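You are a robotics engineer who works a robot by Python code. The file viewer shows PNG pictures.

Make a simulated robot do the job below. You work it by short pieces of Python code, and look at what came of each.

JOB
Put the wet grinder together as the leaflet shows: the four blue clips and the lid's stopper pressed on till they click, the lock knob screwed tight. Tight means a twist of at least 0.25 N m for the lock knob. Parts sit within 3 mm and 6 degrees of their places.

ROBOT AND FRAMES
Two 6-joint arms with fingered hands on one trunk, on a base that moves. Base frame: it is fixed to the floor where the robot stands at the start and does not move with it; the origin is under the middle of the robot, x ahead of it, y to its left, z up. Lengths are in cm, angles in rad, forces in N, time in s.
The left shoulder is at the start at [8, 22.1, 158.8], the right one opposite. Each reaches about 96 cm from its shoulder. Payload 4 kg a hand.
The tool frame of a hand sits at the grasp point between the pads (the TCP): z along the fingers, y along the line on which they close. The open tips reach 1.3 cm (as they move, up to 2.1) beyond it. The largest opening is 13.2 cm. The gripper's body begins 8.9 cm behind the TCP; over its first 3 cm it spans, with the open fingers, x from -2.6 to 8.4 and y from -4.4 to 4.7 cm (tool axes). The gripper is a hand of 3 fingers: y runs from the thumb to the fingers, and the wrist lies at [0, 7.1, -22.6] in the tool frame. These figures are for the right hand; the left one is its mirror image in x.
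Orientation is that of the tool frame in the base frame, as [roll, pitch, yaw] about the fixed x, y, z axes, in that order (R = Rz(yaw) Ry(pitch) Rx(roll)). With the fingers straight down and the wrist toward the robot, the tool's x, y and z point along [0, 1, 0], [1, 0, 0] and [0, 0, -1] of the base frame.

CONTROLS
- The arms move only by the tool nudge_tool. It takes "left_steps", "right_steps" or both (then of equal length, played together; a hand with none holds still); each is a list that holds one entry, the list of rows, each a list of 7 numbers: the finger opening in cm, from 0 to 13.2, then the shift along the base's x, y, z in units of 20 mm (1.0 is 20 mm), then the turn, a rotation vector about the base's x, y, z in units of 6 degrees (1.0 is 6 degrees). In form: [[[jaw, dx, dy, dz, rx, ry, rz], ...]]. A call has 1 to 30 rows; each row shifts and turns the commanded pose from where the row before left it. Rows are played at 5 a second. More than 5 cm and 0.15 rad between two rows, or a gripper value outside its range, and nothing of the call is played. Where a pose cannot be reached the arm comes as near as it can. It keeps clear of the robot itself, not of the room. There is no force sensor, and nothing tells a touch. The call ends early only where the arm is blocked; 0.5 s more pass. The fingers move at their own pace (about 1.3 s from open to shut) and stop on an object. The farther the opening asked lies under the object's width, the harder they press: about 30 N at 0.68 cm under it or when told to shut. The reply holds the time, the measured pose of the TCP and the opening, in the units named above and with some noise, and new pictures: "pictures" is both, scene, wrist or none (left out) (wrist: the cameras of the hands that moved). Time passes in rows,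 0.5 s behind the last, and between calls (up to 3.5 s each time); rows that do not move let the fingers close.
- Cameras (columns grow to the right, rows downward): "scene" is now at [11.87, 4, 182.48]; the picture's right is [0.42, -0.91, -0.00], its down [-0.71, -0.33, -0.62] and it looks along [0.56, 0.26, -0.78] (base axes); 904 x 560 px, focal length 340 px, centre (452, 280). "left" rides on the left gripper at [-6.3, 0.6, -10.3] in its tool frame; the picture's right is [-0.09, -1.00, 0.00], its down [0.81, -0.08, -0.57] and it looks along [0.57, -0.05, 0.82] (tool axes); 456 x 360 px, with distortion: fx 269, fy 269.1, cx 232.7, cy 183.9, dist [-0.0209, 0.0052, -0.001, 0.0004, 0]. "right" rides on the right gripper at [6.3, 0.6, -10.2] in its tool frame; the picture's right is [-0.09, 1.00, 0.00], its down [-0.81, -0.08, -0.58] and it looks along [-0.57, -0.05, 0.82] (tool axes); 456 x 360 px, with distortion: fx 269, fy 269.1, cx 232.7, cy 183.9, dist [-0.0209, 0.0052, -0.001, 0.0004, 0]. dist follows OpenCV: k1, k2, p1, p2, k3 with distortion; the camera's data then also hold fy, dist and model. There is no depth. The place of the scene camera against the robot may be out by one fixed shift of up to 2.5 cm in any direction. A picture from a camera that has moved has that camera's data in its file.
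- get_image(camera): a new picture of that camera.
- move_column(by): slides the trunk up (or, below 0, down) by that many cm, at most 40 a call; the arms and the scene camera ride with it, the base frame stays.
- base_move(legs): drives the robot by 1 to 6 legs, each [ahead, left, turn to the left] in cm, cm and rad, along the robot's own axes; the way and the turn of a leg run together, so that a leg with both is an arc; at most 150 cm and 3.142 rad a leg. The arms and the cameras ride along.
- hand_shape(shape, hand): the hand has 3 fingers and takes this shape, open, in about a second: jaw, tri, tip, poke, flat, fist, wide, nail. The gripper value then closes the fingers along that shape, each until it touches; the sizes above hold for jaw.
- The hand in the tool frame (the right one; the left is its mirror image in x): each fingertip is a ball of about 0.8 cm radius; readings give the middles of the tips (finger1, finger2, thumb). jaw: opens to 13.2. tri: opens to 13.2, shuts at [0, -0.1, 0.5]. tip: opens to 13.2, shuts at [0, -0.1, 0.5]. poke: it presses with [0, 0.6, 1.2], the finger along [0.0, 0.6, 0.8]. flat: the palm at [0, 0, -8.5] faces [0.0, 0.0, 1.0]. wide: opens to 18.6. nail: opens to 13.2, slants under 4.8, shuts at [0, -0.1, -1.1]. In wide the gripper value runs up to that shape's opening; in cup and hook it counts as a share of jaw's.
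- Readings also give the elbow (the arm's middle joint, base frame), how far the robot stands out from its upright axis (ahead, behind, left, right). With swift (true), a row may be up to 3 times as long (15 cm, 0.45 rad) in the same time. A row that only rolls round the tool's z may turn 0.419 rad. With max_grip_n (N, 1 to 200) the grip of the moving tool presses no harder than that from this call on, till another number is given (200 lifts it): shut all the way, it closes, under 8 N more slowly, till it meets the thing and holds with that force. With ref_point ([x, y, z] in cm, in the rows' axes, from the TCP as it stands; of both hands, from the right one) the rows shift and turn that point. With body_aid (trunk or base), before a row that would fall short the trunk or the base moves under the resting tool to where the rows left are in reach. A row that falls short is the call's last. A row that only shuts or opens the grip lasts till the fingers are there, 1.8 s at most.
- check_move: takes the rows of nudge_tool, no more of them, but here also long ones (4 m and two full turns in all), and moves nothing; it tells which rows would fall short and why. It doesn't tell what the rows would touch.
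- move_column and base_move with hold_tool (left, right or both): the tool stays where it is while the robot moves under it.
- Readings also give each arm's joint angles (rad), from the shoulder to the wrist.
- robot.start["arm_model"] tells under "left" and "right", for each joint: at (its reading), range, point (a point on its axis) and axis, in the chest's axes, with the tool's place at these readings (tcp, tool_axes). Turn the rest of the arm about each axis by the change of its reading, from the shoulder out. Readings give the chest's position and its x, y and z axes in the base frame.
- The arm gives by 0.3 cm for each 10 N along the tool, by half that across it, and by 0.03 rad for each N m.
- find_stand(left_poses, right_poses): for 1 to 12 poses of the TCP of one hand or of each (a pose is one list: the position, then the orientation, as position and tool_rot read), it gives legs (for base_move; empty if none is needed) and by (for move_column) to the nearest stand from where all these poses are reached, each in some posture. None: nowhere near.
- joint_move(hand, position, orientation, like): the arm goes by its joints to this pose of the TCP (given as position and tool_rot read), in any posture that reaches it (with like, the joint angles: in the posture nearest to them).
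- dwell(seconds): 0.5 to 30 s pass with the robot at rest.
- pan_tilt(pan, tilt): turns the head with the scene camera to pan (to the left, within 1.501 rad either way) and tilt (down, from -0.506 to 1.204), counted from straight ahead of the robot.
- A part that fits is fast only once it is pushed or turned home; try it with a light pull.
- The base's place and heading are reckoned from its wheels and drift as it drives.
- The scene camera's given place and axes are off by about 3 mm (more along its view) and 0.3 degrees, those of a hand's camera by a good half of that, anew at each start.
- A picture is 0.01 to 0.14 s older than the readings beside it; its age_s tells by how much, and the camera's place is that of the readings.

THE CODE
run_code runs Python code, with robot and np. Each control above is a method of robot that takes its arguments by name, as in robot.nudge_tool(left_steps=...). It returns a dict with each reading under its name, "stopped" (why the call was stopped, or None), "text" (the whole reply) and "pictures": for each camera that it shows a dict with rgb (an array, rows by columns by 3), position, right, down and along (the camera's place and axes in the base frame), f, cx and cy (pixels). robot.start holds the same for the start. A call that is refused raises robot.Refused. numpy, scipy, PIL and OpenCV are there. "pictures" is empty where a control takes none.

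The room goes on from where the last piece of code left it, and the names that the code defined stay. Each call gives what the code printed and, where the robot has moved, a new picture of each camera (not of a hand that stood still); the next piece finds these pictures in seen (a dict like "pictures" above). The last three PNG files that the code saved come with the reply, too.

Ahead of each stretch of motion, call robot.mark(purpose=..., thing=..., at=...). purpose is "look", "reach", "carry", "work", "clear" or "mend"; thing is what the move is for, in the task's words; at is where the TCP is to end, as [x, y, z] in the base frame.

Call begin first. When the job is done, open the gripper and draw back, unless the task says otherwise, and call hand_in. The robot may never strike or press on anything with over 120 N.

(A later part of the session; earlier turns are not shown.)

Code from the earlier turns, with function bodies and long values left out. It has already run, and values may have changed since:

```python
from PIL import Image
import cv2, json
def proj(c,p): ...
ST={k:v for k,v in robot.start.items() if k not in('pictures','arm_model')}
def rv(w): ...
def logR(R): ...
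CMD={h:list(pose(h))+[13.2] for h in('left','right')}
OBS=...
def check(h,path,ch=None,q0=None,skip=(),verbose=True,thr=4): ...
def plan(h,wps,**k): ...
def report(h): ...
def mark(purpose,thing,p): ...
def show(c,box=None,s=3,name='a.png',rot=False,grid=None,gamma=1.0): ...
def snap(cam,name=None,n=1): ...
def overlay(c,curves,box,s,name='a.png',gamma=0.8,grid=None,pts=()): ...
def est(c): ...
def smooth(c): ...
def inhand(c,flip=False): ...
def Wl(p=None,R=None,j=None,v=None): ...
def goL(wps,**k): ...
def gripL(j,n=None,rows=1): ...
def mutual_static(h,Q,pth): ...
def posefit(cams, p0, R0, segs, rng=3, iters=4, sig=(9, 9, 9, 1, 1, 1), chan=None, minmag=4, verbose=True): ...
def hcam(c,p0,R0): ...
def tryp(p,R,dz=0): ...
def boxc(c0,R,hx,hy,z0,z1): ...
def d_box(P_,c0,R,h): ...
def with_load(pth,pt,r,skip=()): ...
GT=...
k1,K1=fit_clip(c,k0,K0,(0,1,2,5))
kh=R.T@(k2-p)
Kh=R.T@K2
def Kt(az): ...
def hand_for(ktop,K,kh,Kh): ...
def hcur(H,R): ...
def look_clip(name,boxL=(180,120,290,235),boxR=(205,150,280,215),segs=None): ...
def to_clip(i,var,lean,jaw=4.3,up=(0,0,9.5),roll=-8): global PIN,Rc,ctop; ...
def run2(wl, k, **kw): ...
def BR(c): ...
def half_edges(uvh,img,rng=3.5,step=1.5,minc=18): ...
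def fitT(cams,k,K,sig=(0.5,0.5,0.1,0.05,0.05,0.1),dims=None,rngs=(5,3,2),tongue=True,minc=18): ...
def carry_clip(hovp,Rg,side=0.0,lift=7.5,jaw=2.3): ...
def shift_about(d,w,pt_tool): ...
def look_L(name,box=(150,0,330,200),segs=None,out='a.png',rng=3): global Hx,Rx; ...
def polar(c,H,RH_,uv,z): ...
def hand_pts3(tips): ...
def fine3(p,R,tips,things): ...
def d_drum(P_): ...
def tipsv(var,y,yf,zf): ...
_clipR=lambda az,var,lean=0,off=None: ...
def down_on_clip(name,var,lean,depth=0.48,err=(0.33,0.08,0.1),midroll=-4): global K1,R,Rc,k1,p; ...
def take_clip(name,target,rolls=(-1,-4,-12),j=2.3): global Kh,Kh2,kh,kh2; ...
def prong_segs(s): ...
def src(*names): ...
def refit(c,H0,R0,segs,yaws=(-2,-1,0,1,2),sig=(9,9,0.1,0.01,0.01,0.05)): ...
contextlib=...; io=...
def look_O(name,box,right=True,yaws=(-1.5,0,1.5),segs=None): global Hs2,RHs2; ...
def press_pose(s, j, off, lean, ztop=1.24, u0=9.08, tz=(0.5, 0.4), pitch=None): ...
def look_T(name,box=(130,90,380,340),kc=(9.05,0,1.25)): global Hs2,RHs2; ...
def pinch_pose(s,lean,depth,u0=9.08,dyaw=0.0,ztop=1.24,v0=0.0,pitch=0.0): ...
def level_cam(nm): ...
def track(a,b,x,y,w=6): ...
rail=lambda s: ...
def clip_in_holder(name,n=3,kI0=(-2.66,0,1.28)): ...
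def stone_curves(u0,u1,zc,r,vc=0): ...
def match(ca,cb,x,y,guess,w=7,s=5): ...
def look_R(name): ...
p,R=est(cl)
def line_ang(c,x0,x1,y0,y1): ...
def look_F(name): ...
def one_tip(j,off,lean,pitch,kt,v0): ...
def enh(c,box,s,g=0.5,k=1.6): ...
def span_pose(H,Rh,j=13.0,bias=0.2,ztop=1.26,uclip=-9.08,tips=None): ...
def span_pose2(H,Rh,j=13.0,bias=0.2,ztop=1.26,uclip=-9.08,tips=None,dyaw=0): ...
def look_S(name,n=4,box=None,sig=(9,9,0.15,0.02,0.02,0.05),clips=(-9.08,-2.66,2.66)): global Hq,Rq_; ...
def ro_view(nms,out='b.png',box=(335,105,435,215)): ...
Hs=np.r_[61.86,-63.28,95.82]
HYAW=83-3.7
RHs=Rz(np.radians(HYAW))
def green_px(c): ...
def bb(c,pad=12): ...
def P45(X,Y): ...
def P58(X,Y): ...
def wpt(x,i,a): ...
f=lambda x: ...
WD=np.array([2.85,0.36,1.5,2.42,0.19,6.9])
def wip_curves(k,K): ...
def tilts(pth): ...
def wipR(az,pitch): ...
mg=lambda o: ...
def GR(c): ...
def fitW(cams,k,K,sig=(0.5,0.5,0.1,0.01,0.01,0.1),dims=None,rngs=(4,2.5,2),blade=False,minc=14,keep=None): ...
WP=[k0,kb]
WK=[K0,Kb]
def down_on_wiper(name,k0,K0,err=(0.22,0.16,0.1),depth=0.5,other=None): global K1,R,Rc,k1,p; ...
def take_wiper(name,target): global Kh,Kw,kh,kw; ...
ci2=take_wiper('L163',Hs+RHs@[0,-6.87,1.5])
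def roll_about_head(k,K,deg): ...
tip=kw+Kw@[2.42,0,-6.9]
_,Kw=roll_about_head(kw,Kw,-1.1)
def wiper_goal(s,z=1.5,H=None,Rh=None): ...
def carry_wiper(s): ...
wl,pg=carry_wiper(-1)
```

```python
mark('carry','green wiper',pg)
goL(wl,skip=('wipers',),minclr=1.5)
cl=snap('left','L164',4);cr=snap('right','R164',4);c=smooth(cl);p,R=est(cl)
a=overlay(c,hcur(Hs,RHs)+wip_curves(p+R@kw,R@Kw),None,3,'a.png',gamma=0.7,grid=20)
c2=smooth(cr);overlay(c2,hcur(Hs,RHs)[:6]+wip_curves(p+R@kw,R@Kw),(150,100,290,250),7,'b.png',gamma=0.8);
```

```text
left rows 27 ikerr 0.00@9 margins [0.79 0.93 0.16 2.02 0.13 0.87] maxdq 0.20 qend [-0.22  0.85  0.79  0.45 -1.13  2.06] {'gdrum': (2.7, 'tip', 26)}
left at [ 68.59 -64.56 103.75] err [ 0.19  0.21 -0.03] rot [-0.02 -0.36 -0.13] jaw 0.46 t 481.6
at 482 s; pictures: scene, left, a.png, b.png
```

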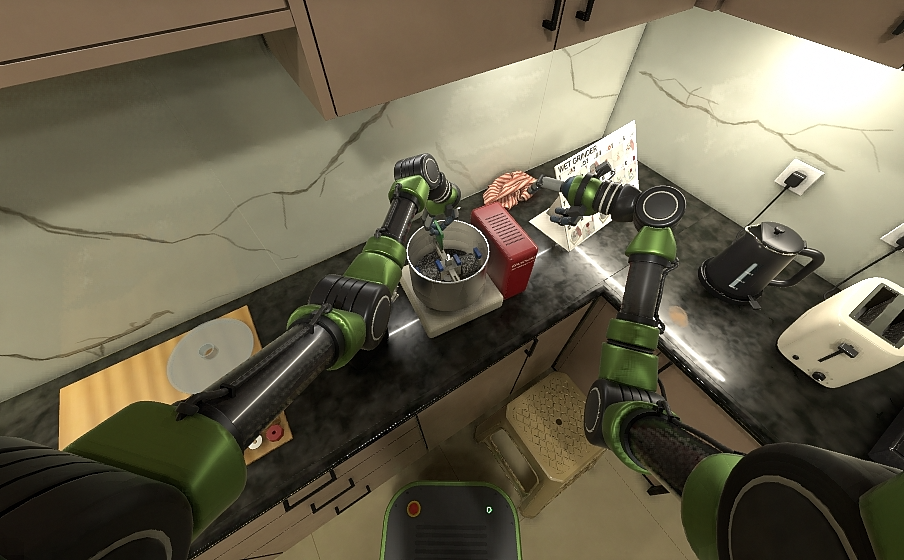

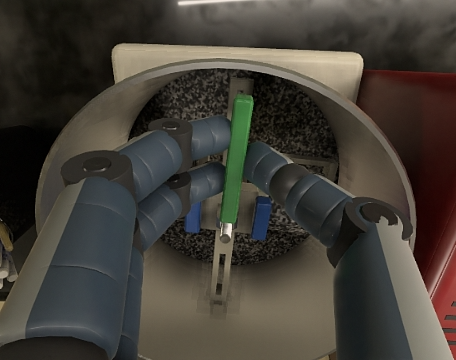

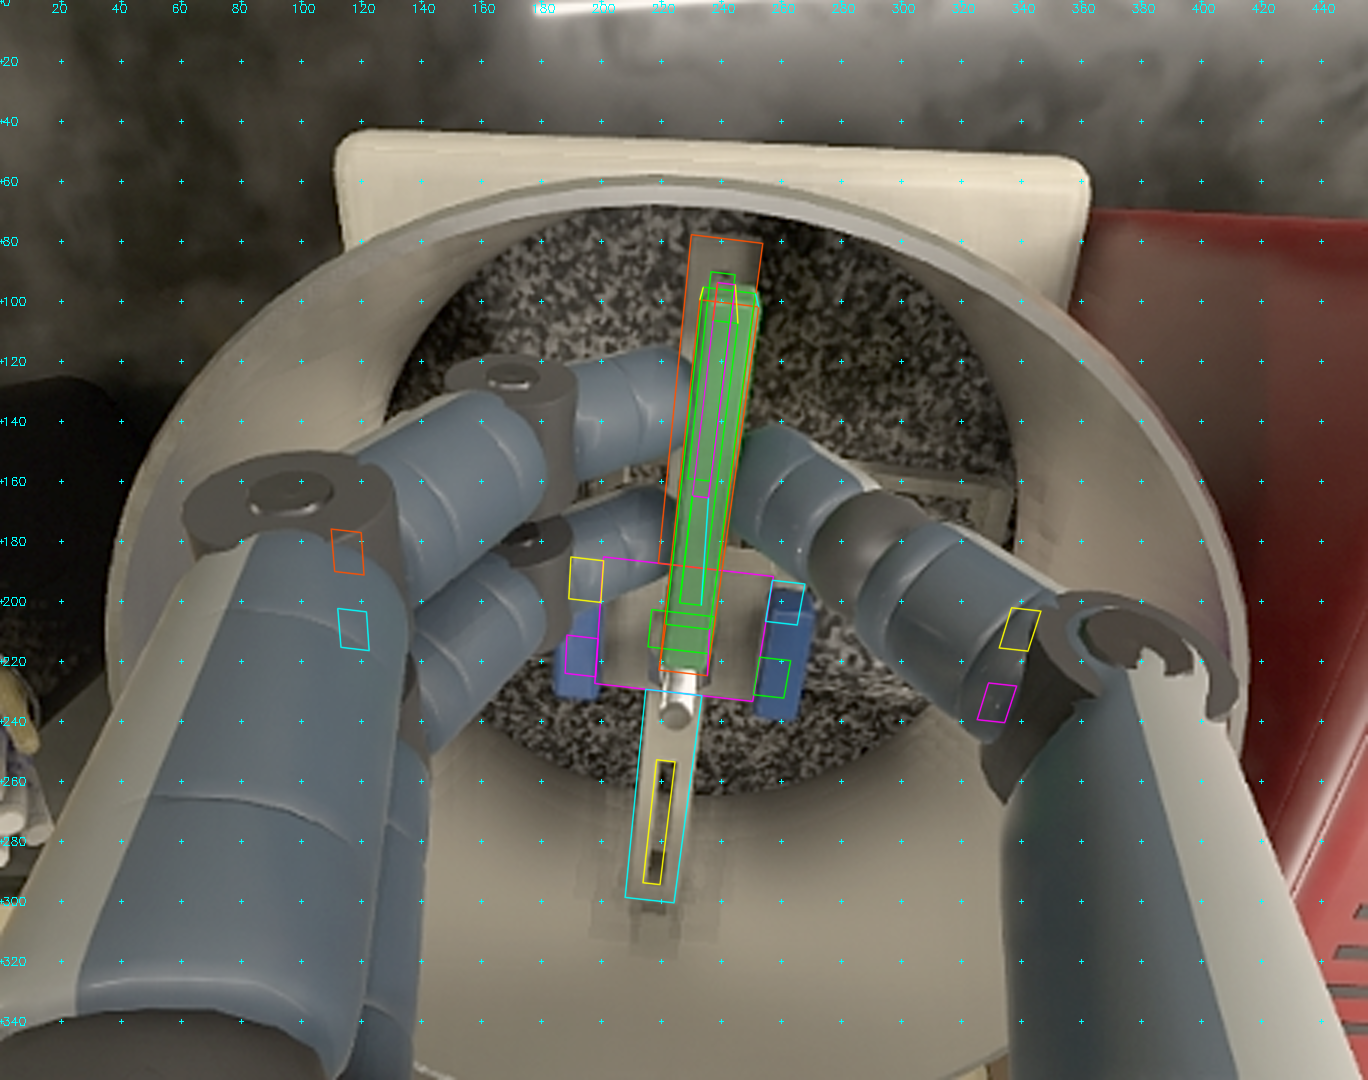

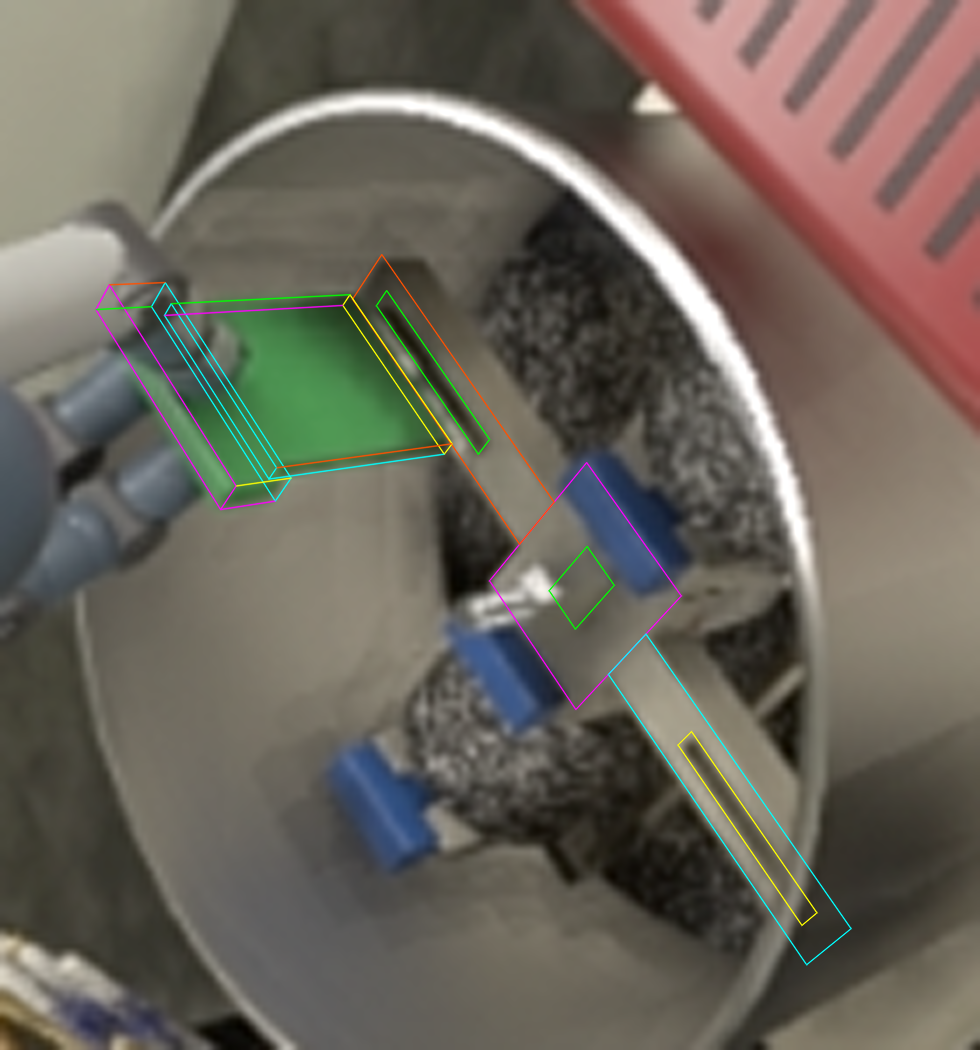

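```python
cl=snap('left','L164',8);cr=snap('right','R164',8);c=smooth(cl);p,R=est(cl);c2=smooth(cr)
SEGF=[((s*0.8,2.3,0),(s*0.8,9.5,0),0) for s in(1,-1)]+[((s*0.275,4.6,0),(s*0.275,9,0),0) for s in(1,-1)]+[((s*0.9,1.98,0),(s*2.0,1.98,0),0) for s in(1,-1)]+[((-1.0,-1.98,0),(-2.1,-1.98,0),0)]+[((s*0.8,-8.9,0),(s*0.8,-10,0),0) for s in(1,-1)]+[((-0.7,-10.08,0),(0.7,-10.08,0),0)]
HL_,RL_=posefit([c],Hs,RHs,SEGF,rng=2.5,sig=(9,9,0.1,0.003,0.01,0.05));hl=hcam(c,HL_,RL_)
k=RL_.T@(p+R@kw-HL_);K=RL_.T@R@Kw;print('by hand',k,np.degrees(logR(K@Kt(-90).T)),[(k+K@[x,0,-6.9]).round(2) for x in(2.42,-2.42)])
SEGR=[((s*0.8,t*2.3,0),(s*0.8,t*(7.5 if t>0 else 9.5),0),0) for s,t in((1,1),(-1,1),(-1,-1))]+[((s*0.275,t*4.6,0),(s*0.275,t*8.5,0),0) for s in(1,-1) for t in(1,-1)]+[((-0.9,1.98,0),(-2.1,1.98,0),0),((0.9,1.98,0),(2.1,1.98,0),0),((-0.9,-1.98,0),(-2.1,-1.98,0),0)]
HR_,RR_=posefit([c2],Hs,RHs,SEGR,rng=2,sig=(9,9,0.05,0.003,0.01,0.05));hr=hcam(c2,HR_,RR_)
a=overlay(hl,hcur(np.zeros(3),np.eye(3))[6:8]+[boxc(k,K,WD[3],WD[4],-WD[5],-WD[2])[1]],(220,70,265,115),16,None,gamma=0.6,grid=10);b=show(cl,(220,70,265,115),16,None,gamma=0.6,grid=10)
Image.fromarray(np.hstack([a,b])).save('a.png')
a=overlay(hr,hcur(np.zeros(3),np.eye(3))[6:8]+boxc(k,K,WD[3],WD[4],-WD[5],-WD[2])[1:],(180,130,230,180),15,None,gamma=0.7,grid=10);b=show(cr,(180,130,230,180),15,None,gamma=0.7,grid=10)
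Image.fromarray(np.hstack([a,b])).save('b.png')
```

```text
posefit [ 61.92 -63.36  95.92] turn [0.   0.09 0.42] n 110 med 0.19
by hand [-0.08 -6.72  8.09] [-0.4  -0.05 -0.55] [array([-0.09, -9.19,  1.21]), array([-0.05, -4.35,  1.18])]
posefit [ 62.17 -63.32  95.82] turn [0.01 0.   0.16] n 66 med 0.12
at 482 s; pictures: a.png, b.png
```

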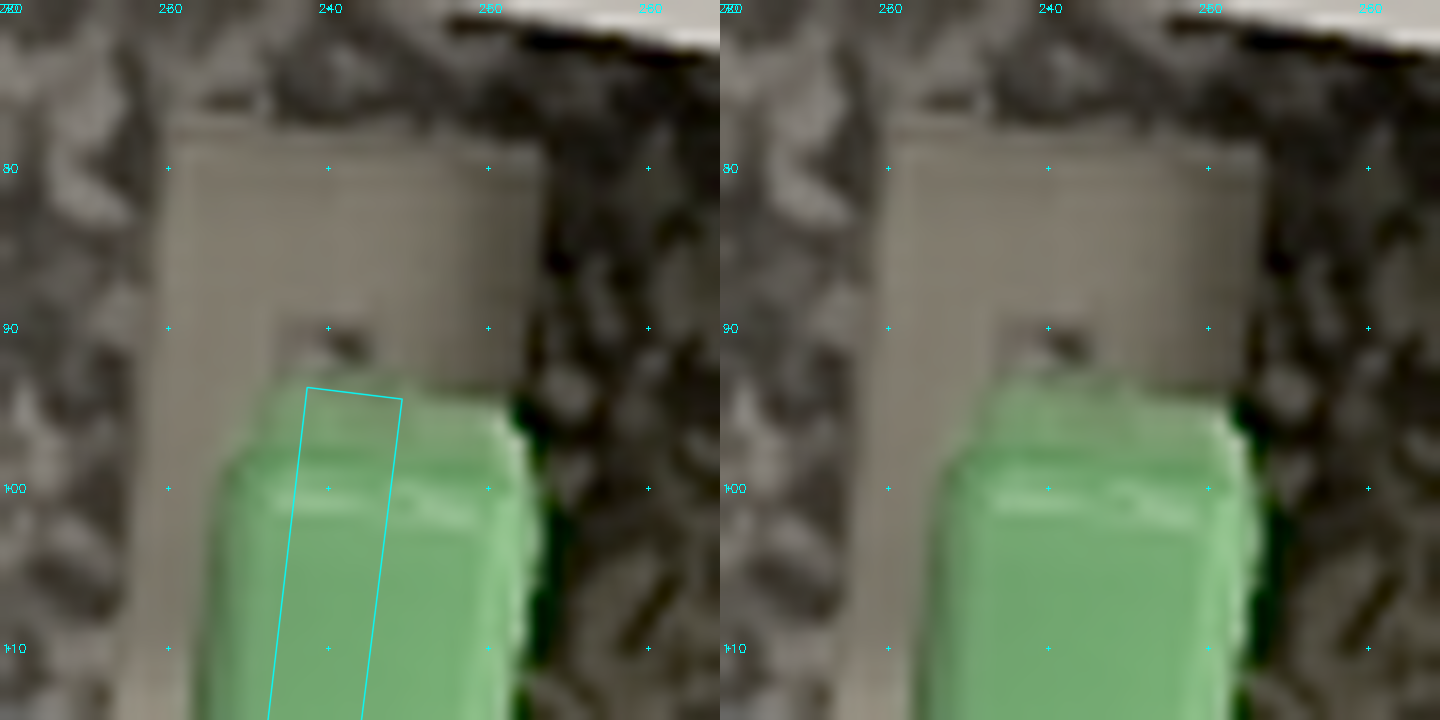

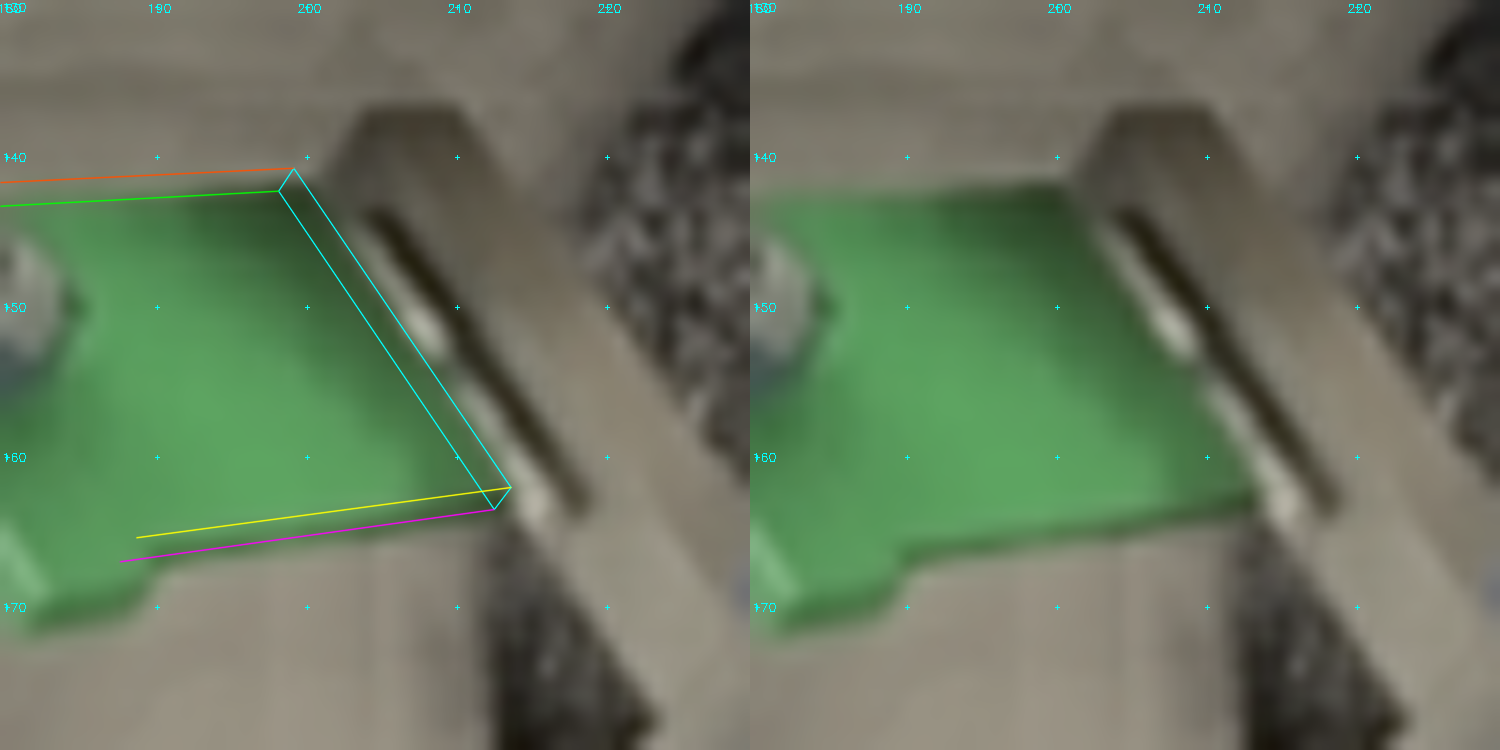

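```python
def holder_right(c2,H0,R0):
    H_,R_=posefit([c2],H0,R0,SEGR+[((-0.7,-10.08,0),(0.7,-10.08,0),0),((-0.8,-10.08,-0.1),(-0.8,-10.08,-1.2),0)],rng=1.5,sig=(0.1,9,0.02,0.003,0.01,0.05),verbose=False)
    hr=hcam(c2,H_,R_);dv=[]
    for u in (9.1,-2.66):
        with contextlib.redirect_stdout(io.StringIO()): kk,_=fitT([hr],np.array([u,0,1.27]),Kt(90),sig=(0.3,0.5,0.01,0.003,0.003,0.01),tongue=False,rngs=(3,2),minc=12)
        dv.append(kk-[u,0,1.27])
    print('right holder',H_,np.degrees(np.arctan2(R_[1,0],R_[0,0])),np.round(dv,2).tolist());H_=H_+R_@[0,np.mean(dv,0)[1],0];return H_,R_,hcam(c2,H_,R_)
HR_,RR_,hr=holder_right(c2,Hs,RHs)
kr,Kr=fitW([hr],k,K,sig=(0.01,0.5,0.1,0.003,0.01,0.005),dims=(1e-3,1e-3,0.1,0.15,1e-3,0.4),blade=True,rngs=(2.5,2),minc=10,keep=lambda P_:(P_[:,0]>186)|(P_[:,1]>163))
print([(kr+Kr@[x,0,-6.9]).round(2) for x in(2.35,-2.35)])
hc=hcur(np.zeros(3),np.eye(3))
overlay(hr,[hc[4],hc[5]]+wip_curves(kr,Kr),(160,130,230,180),16,'b.png',gamma=0.7,grid=10)
print([np.round(h_[:4].mean(0),1).tolist() for h_ in hc[:6]])
overlay(hl,[hc[4],hc[5]]+[boxc(k-[0,0,1.2],K,WD[3],WD[4],-WD[5],-WD[2])[1]],(220,70,265,115),16,'a.png',gamma=0.6,grid=10);
```

```text
right holder [ 61.82 -63.25  95.82] 79.57677988598981 [[0.0, -0.02, -0.0], [0.01, -0.03, -0.0]]
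W [-0.07 -6.93  8.19] [ 0.01 -0.04  0.01] [2.88 0.39 1.49 2.3  0.19 6.99] [(15, 41)] med 0.22
[array([-0.09, -9.33,  1.31]), array([-0.04, -4.63,  1.28])]
[[0.0, 0.0, 0.0], [0.0, 0.0, 0.0], [0.0, 6.0, 0.0], [0.0, 6.9, 0.0], [0.0, -6.0, 0.0], [0.0, -6.9, 0.0]]
at 482 s; pictures: b.png, a.png
```

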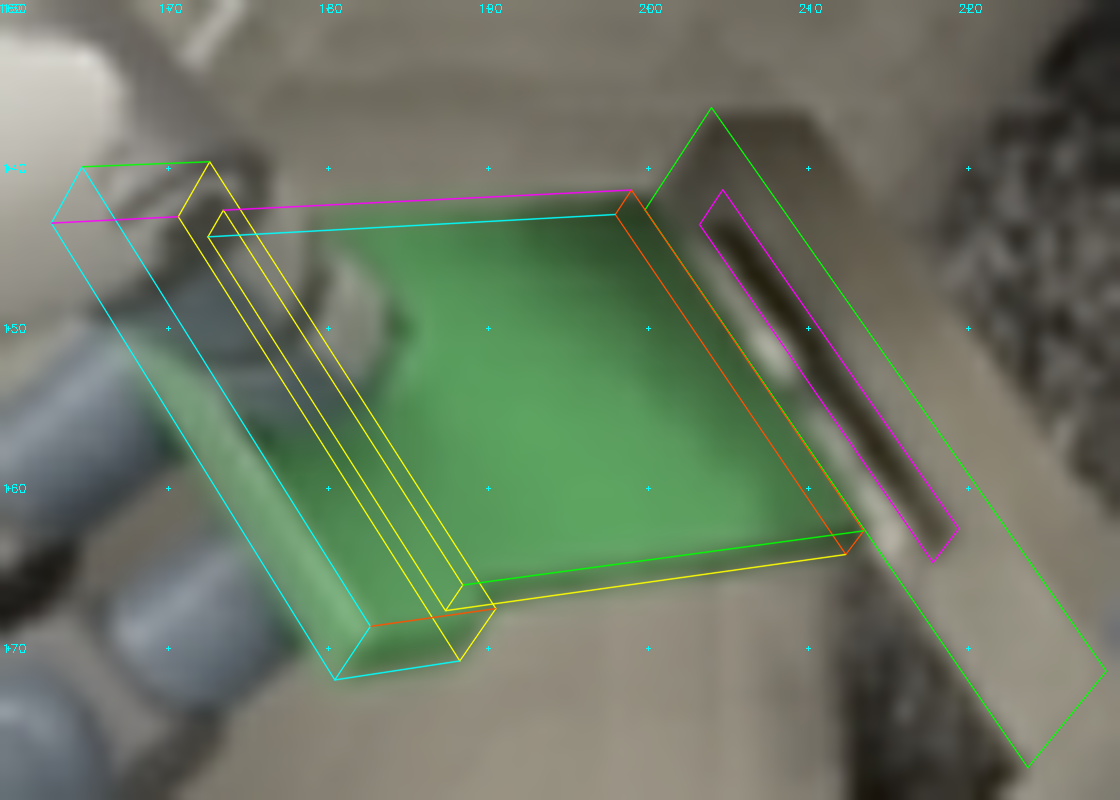

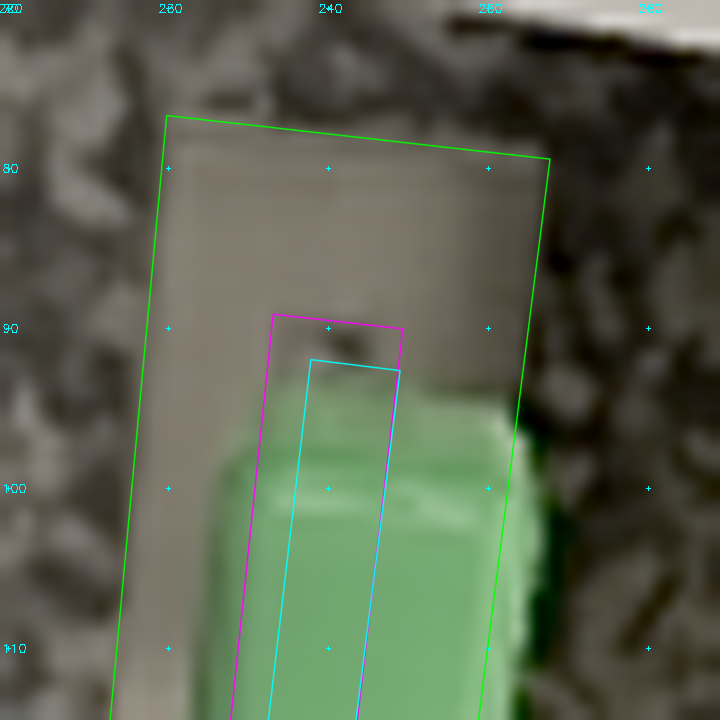

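```python
WD[3],WD[5]=2.34,6.95
tipT=kw+Kw@[0,0,-6.9]
pn,Rn_=shift_about(RHs@[0.08,0.09,0],np.radians([0,0,0.45]),tipT)
goL([Wl(pn+[0,0,-0.6],Rn_,None,0.35),Wl(pn+[0,0,-2.2],Rn_,None,0.4)],skip=('gdrum','shaft'),minclr=0.5,blend=2.0)
cl=snap('left','L165',3);cr=snap('right','R165',4);ci=inhand(cl)
fitW([ci],kw,Kw,sig=(0.2,0.5,0.2,0.01,0.03,0.1));
Image.fromarray(np.hstack([show(cl,(205,65,275,135),10,None,gamma=0.6,grid=10),show(cr,(165,120,235,190),10,None,gamma=0.7,grid=10)])).save('a.png')
```

```text
left rows 8 ikerr 0.00@1 margins [1.64 1.33 0.71 2.4  0.87 0.93] maxdq 0.01 qend [-0.22  0.84  0.74  0.46 -1.07  2.04] {}
left at [ 68.55 -64.54 101.61] err [0.23 0.13 0.03] rot [ 0.05 -0.31 -0.23] jaw 0.46 t 483.8
W [ 0.09 -0.05 -0.08] [0.11 0.36 0.65] [2.88 0.39 1.5  2.34 0.19 6.95] [(183, 0)] med 0.16
at 484 s; pictures: scene, left, a.png
```

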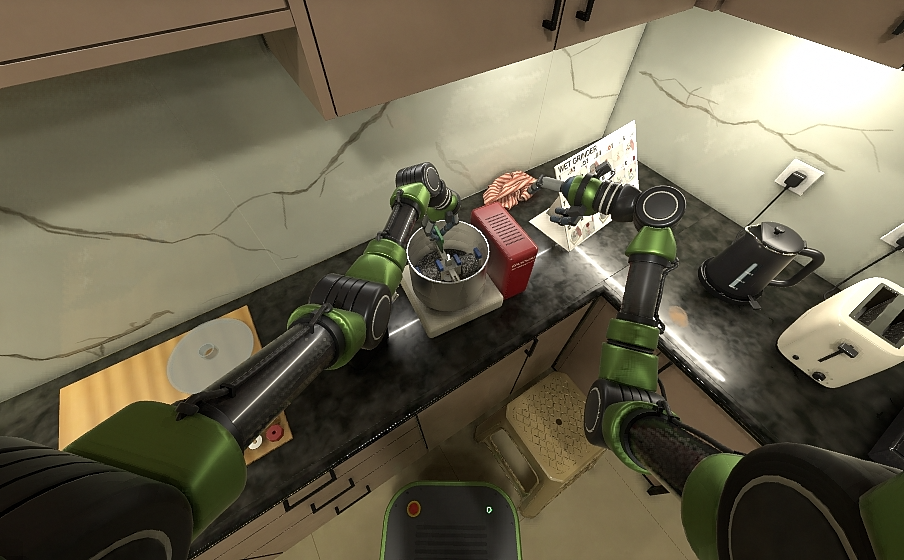

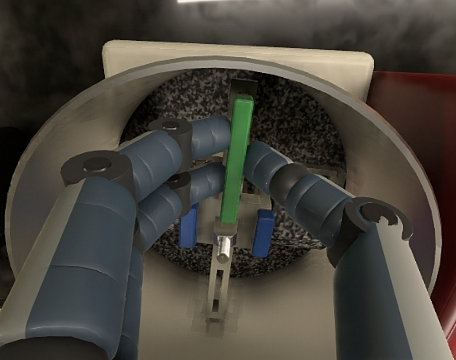

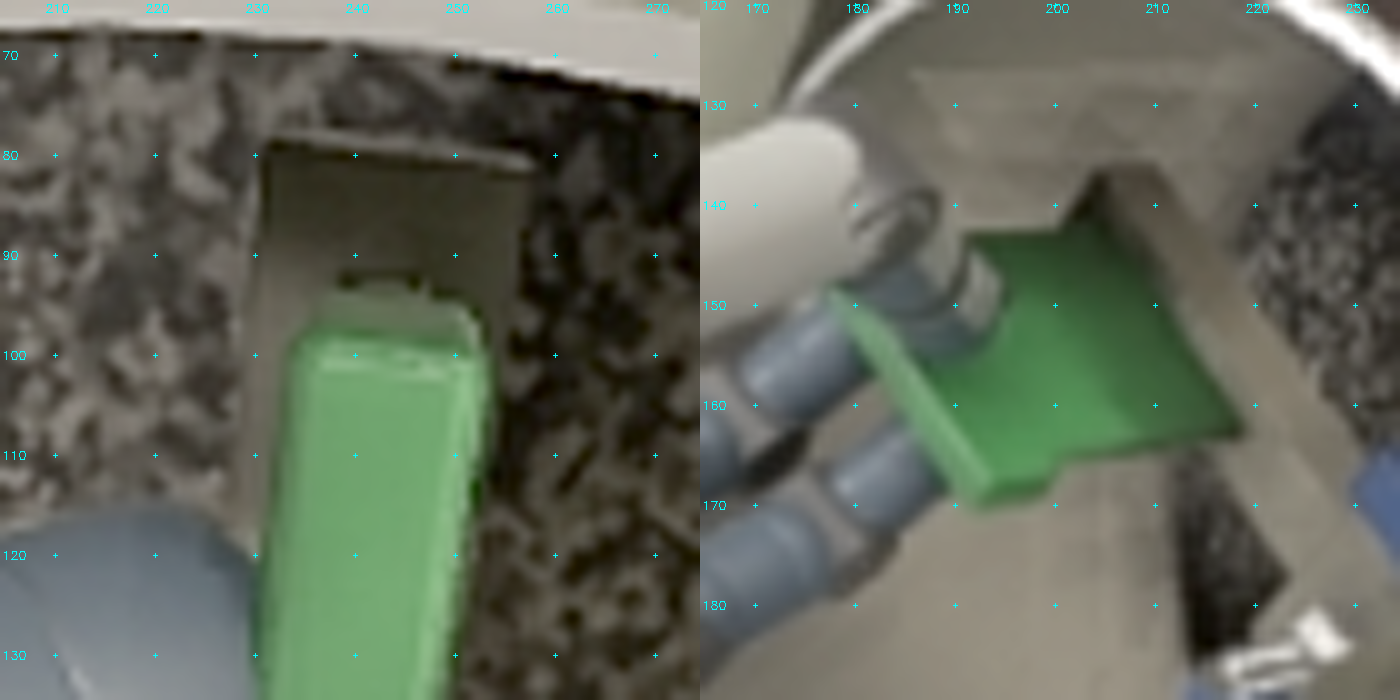

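```python
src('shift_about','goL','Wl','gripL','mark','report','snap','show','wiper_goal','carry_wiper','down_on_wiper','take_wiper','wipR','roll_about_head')
report()
```

```text
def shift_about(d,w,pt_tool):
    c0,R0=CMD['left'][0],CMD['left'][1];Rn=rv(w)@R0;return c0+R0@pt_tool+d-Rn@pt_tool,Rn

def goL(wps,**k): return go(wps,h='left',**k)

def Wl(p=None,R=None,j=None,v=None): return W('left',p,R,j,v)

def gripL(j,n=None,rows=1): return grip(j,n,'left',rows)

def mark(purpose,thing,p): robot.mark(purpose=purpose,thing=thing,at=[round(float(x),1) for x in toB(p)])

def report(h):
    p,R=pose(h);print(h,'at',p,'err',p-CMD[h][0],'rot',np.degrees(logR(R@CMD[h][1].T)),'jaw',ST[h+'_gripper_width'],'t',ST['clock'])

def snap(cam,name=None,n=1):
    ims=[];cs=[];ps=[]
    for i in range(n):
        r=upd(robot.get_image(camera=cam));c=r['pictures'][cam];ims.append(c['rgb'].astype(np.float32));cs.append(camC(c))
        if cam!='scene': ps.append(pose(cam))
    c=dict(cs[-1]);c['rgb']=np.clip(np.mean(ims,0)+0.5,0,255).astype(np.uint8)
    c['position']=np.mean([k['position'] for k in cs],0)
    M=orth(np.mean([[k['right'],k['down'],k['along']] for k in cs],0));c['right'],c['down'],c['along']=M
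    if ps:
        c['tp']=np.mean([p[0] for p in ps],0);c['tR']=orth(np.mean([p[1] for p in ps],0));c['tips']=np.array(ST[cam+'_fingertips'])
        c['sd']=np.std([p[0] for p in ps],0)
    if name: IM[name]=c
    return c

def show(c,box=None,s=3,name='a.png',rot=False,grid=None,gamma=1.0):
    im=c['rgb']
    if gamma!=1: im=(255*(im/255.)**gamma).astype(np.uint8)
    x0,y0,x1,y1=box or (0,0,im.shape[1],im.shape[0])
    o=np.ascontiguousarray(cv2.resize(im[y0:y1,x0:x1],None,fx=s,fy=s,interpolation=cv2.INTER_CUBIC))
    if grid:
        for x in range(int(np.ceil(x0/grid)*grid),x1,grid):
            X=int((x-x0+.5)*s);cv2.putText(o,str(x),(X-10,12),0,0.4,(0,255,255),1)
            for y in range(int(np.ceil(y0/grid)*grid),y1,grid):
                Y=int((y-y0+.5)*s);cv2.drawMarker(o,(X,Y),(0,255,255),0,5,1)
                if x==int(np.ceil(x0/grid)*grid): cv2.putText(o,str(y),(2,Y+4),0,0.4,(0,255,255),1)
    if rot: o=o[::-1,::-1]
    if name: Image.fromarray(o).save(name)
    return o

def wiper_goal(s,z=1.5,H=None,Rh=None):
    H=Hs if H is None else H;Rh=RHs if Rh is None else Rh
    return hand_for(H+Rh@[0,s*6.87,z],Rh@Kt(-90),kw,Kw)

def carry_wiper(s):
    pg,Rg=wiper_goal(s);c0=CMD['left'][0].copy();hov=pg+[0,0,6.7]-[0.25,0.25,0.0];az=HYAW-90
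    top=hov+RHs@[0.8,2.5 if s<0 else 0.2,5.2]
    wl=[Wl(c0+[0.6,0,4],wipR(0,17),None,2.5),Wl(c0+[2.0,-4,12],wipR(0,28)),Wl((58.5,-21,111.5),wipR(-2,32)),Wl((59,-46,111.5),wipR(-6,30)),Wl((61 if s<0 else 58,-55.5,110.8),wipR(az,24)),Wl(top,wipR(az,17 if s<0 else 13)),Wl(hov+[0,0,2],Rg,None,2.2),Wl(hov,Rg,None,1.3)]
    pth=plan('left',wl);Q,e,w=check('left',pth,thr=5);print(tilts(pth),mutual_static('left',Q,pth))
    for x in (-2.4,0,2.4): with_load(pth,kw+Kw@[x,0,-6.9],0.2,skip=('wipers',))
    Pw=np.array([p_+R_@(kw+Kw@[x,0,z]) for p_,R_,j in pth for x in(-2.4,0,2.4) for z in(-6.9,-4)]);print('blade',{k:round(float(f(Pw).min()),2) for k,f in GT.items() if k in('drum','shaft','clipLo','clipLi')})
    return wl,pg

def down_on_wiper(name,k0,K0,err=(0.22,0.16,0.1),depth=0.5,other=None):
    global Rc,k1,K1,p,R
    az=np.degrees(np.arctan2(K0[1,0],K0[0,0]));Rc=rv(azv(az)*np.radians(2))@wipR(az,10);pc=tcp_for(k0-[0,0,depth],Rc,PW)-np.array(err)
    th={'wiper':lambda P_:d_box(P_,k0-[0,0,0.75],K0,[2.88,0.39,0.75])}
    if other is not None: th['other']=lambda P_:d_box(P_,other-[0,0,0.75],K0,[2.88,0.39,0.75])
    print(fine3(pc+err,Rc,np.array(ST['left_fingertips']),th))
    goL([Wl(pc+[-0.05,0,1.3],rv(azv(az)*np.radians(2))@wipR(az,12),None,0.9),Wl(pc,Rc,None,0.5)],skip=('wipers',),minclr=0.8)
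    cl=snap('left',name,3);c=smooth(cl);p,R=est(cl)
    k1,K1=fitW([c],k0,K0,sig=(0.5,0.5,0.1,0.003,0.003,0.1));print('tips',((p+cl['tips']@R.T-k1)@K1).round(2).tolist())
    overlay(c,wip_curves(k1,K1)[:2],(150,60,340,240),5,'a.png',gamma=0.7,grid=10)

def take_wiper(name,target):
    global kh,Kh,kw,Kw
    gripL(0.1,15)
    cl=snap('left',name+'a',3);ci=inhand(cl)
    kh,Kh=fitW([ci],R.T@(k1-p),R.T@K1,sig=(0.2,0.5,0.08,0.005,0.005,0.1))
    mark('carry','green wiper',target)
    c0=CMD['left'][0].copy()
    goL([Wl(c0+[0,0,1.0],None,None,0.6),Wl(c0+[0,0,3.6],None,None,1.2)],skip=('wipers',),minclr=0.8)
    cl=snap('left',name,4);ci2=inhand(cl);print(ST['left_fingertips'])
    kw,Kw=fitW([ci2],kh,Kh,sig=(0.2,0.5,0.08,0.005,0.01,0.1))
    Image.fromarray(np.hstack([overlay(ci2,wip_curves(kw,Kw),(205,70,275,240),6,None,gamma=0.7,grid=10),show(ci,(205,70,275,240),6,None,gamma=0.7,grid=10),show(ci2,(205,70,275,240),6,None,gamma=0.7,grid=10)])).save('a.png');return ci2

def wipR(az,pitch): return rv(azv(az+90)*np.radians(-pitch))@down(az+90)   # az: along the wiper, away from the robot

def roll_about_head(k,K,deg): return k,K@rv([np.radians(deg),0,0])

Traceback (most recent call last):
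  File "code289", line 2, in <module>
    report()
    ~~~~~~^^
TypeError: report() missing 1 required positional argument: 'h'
at 484 s; pictures: none, as the robot has not moved
```

```python
report('left');print(CMD['left'][0],kw,Kw)
c0=CMD['left'][0].copy()
mark('carry','green wiper',c0-[0,0,4.1])
goL([Wl(c0-[0,0,2.0],None,None,1.2),Wl(c0-[0,0,3.4],None,None,0.9),Wl(c0-[0,0,4.05],None,None,0.5)],skip=('wipers',),minclr=0.3)
report('left')
cl=snap('left','L166',3);cr=snap('right','R166',3)
Image.fromarray(np.hstack([show(cl,(120,0,360,300),3,None,gamma=0.8),show(cr,(120,30,360,330),3,None,gamma=0.8)])).save('a.png')
p,R=est(cl);print(p+R@kw-Hs, (p+R@kw-Hs)@RHs)
```

```text
left at [ 68.55 -64.54 101.61] err [0.23 0.13 0.03] rot [ 0.05 -0.31 -0.23] jaw 0.46 t 483.8
[ 68.33 -64.68 101.58] [-0.01 -0.03 -0.24] [[-0.98 -0.01 -0.18]
 [-0.02  1.    0.05]
 [ 0.18  0.05 -0.98]]
left rows 8 ikerr 0.00@5 margins [1.64 1.28 0.5  2.35 0.94 0.96] maxdq 0.05 qend [-0.22  0.88  0.53  0.51 -0.93  1.95] {'gdrum': (1.5, 'fing', 7)}
left at [ 68.63 -64.51  97.5 ] err [ 0.3   0.17 -0.03] rot [ 0.05 -0.31 -0.23] jaw 0.46 t 485.7
left at [ 68.63 -64.51  97.5 ] err [ 0.3   0.17 -0.03] rot [ 0.05 -0.31 -0.23] jaw 0.46 t 485.7
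[ 6.71 -1.26  1.96] [ 0.01 -6.83  1.96]
at 486 s; pictures: scene, left, a.png
```

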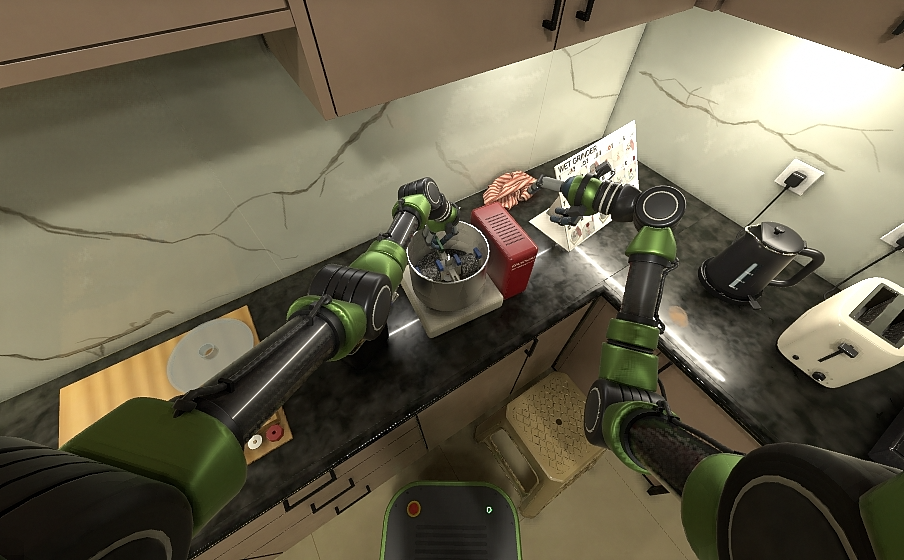

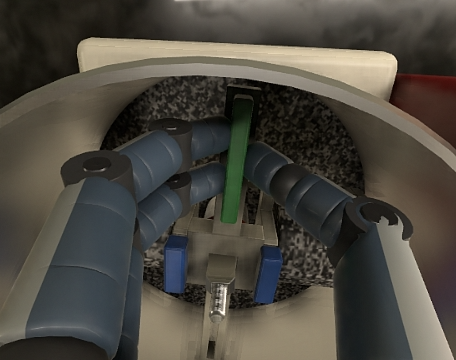

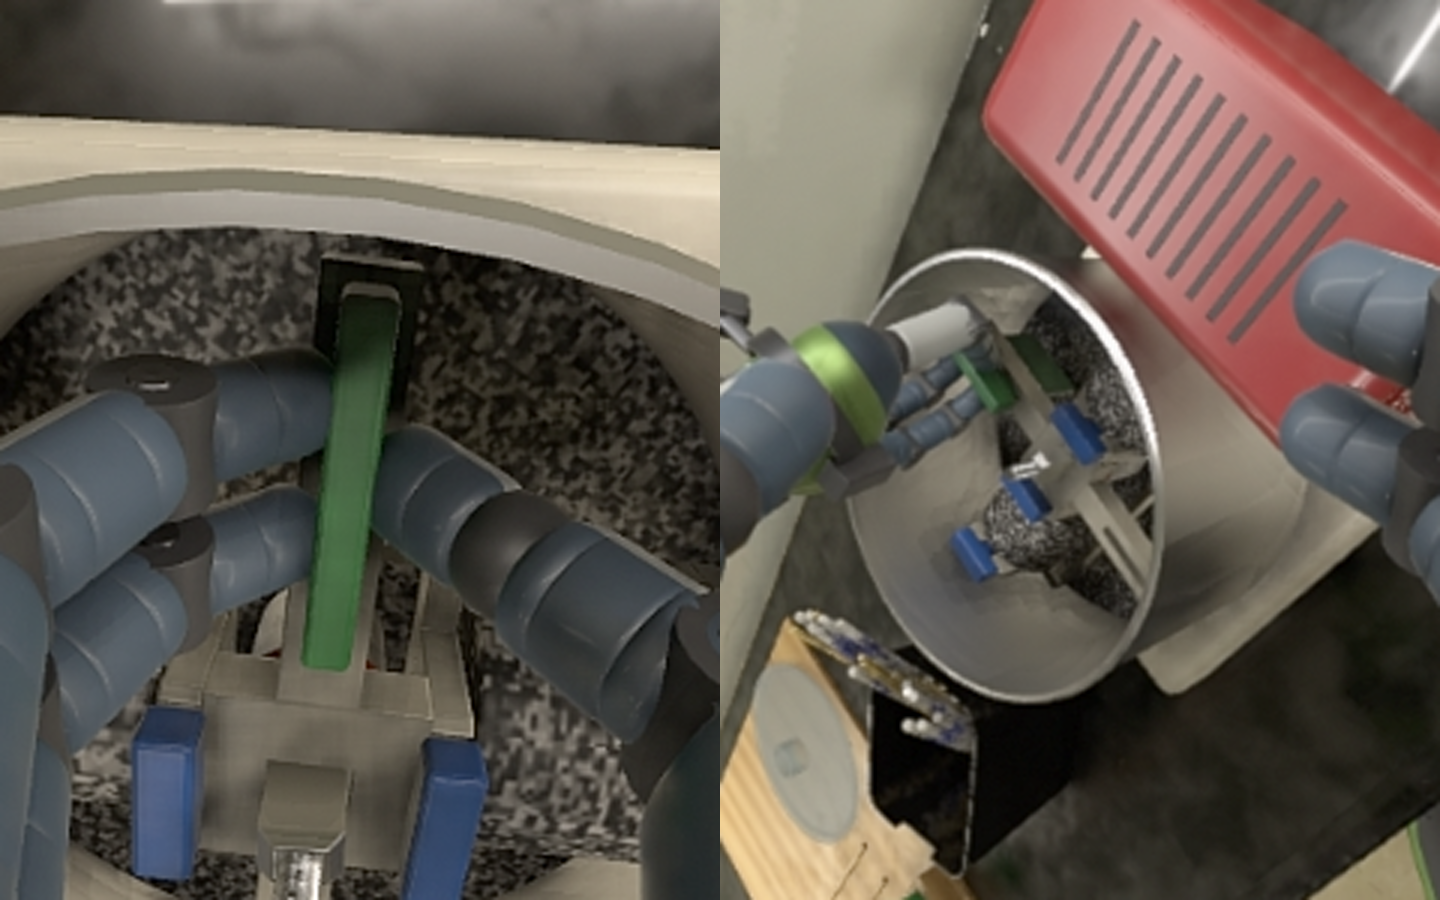

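```python
c0=CMD['left'][0].copy()
goL([Wl(c0-[0,0,0.2],None,None,0.5)],skip=('wipers',),minclr=0.3)
report('left')
mark('clear','green wiper',c0+[0,0,0])
gripL(1.6,15)
cl=snap('left','L167',3);cr=snap('right','R167',3)
c=smooth(cl)
k_,K_=fitW([c],Hs+RHs@[0,-6.87,1.5],RHs@Kt(-90),sig=(0.3,0.3,0.5,0.003,0.003,0.1));print((k_-Hs)@RHs)
Image.fromarray(np.hstack([overlay(c,wip_curves(k_,K_)[:2],(150,50,330,275),4,None,gamma=0.8),show(cr,(170,110,260,222),8,None,gamma=0.8)[:900].copy() if False else cv2.resize(show(cr,(170,110,260,222),8,None,gamma=0.8),(720,900))])).save('a.png')
```

```text
left rows 1 ikerr 0.00@0 margins [1.64 1.28 0.48 2.35 1.09 1.05] maxdq 0.00 qend [-0.22  0.89  0.52  0.51 -0.92  1.95] {'gdrum': (1.5, 'fing', 0)}
left at [ 68.58 -64.44  97.24] err [ 0.26  0.24 -0.09] rot [ 0.1  -0.32 -0.16] jaw 0.46 t 486.5
left at [ 68.58 -64.44  97.24] err [ 0.26  0.24 -0.09] rot [ 0.1  -0.32 -0.16] jaw 0.46 t 486.5
grip 1.58 [[-1.19, 1.58, 0.51], [1.22, 1.53, 0.5], [0.0, -1.6, 0.4]] None t 487.7
W [ 68.52 -64.49  97.19] [ 0.   -0.    0.84] [2.88 0.39 1.5  2.34 0.19 6.95] [(149, 0)] med 0.11
[ 0.05 -6.77  1.37]
at 488 s; pictures: scene, left, a.png
```

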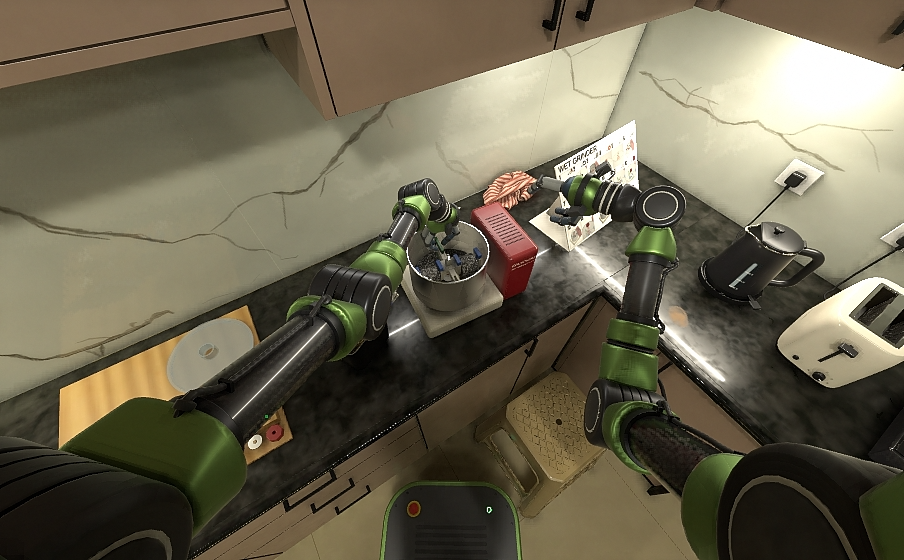

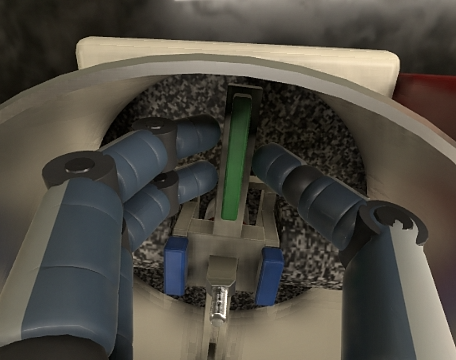

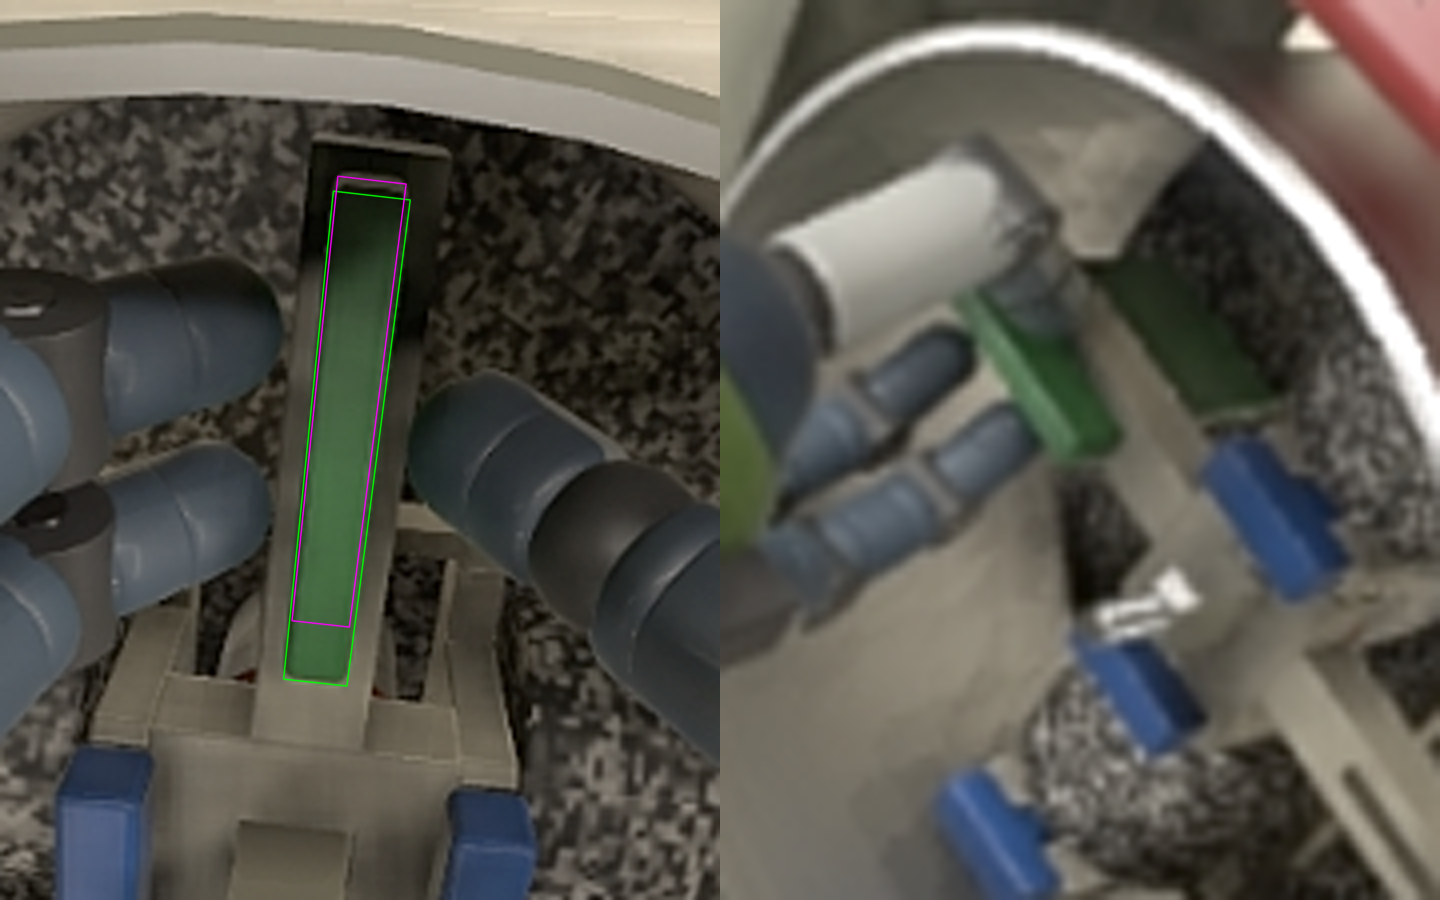

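```python
kf_,Kf_=k_.copy(),K_.copy()
GT['wipF']=lambda P_:d_box(P_,kf_-[0,0,0.75],Kf_,[2.88,0.39,0.75])
c0=CMD['left'][0].copy();R0=CMD['left'][1].copy()
hov=WP[1]+[-0.6,-0.1,2.9]
wl=[Wl(c0+[0,0,2.5],None,None,2.0),Wl(c0+[-1.5,1.0,7.5],wipR(-10,11)),Wl((63.5,-56,107.5),wipR(-9,12)),Wl((61,-46,108.5),wipR(-6,14)),Wl((59,-22,108.5),wipR(-2,27)),Wl(hov+[0.5,-4,7],wipR(0,25)),Wl(hov,wipR(0,15),None,1.5)]
pth=plan('left',wl);Q,e,w=check('left',pth,thr=5);print(mutual_static('left',Q,pth))
```

```text
left rows 27 ikerr 0.00@14 margins [0.86 0.86 0.25 2.07 0.26 0.82] maxdq 0.22 qend [ 1.01 -0.19  1.9   0.75 -1.75  1.18] {'motor': (4.8, 'fing', 0), 'shaft': (4.2, 'tip', 3), 'gdrum': (1.3, 'fing', 0), 'cup': (3.5, 'tip', 15), 'wipers': (1.5, 'tip', 26)}
(np.float64(16.1), 'wrist', 'tip', 2)
at 488 s; pictures: none, as the robot has not moved
```

```python
mark('reach','second green wiper',WP[1])
goL(wl,skip=('wipers',),minclr=1.2)
cl=snap('left','L168',3);c=smooth(cl)
k0,K0=fitW([c],WP[1],WK[1],sig=(0.5,0.5,0.05,0.003,0.003,0.1))
overlay(c,wip_curves(k0,K0)[:2],(100,20,400,300),3,'a.png',gamma=0.7,grid=20)
```

```text
left rows 27 ikerr 0.00@14 margins [0.86 0.86 0.25 2.07 0.26 0.82] maxdq 0.22 qend [ 1.01 -0.19  1.9   0.75 -1.75  1.18] {'gdrum': (1.3, 'fing', 0), 'cup': (3.5, 'tip', 15)}
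left at [55.26 -5.52 91.66] err [0.12 0.05 0.06] rot [ 0.03 -0.24 -0.32] jaw 1.62 t 494.4
W [55.67 -5.48 88.73] [ 0.   -0.   -0.17] [2.88 0.39 1.5  2.34 0.19 6.95] [(156, 0)] med 0.10
at 494 s; pictures: scene, left, a.png
```

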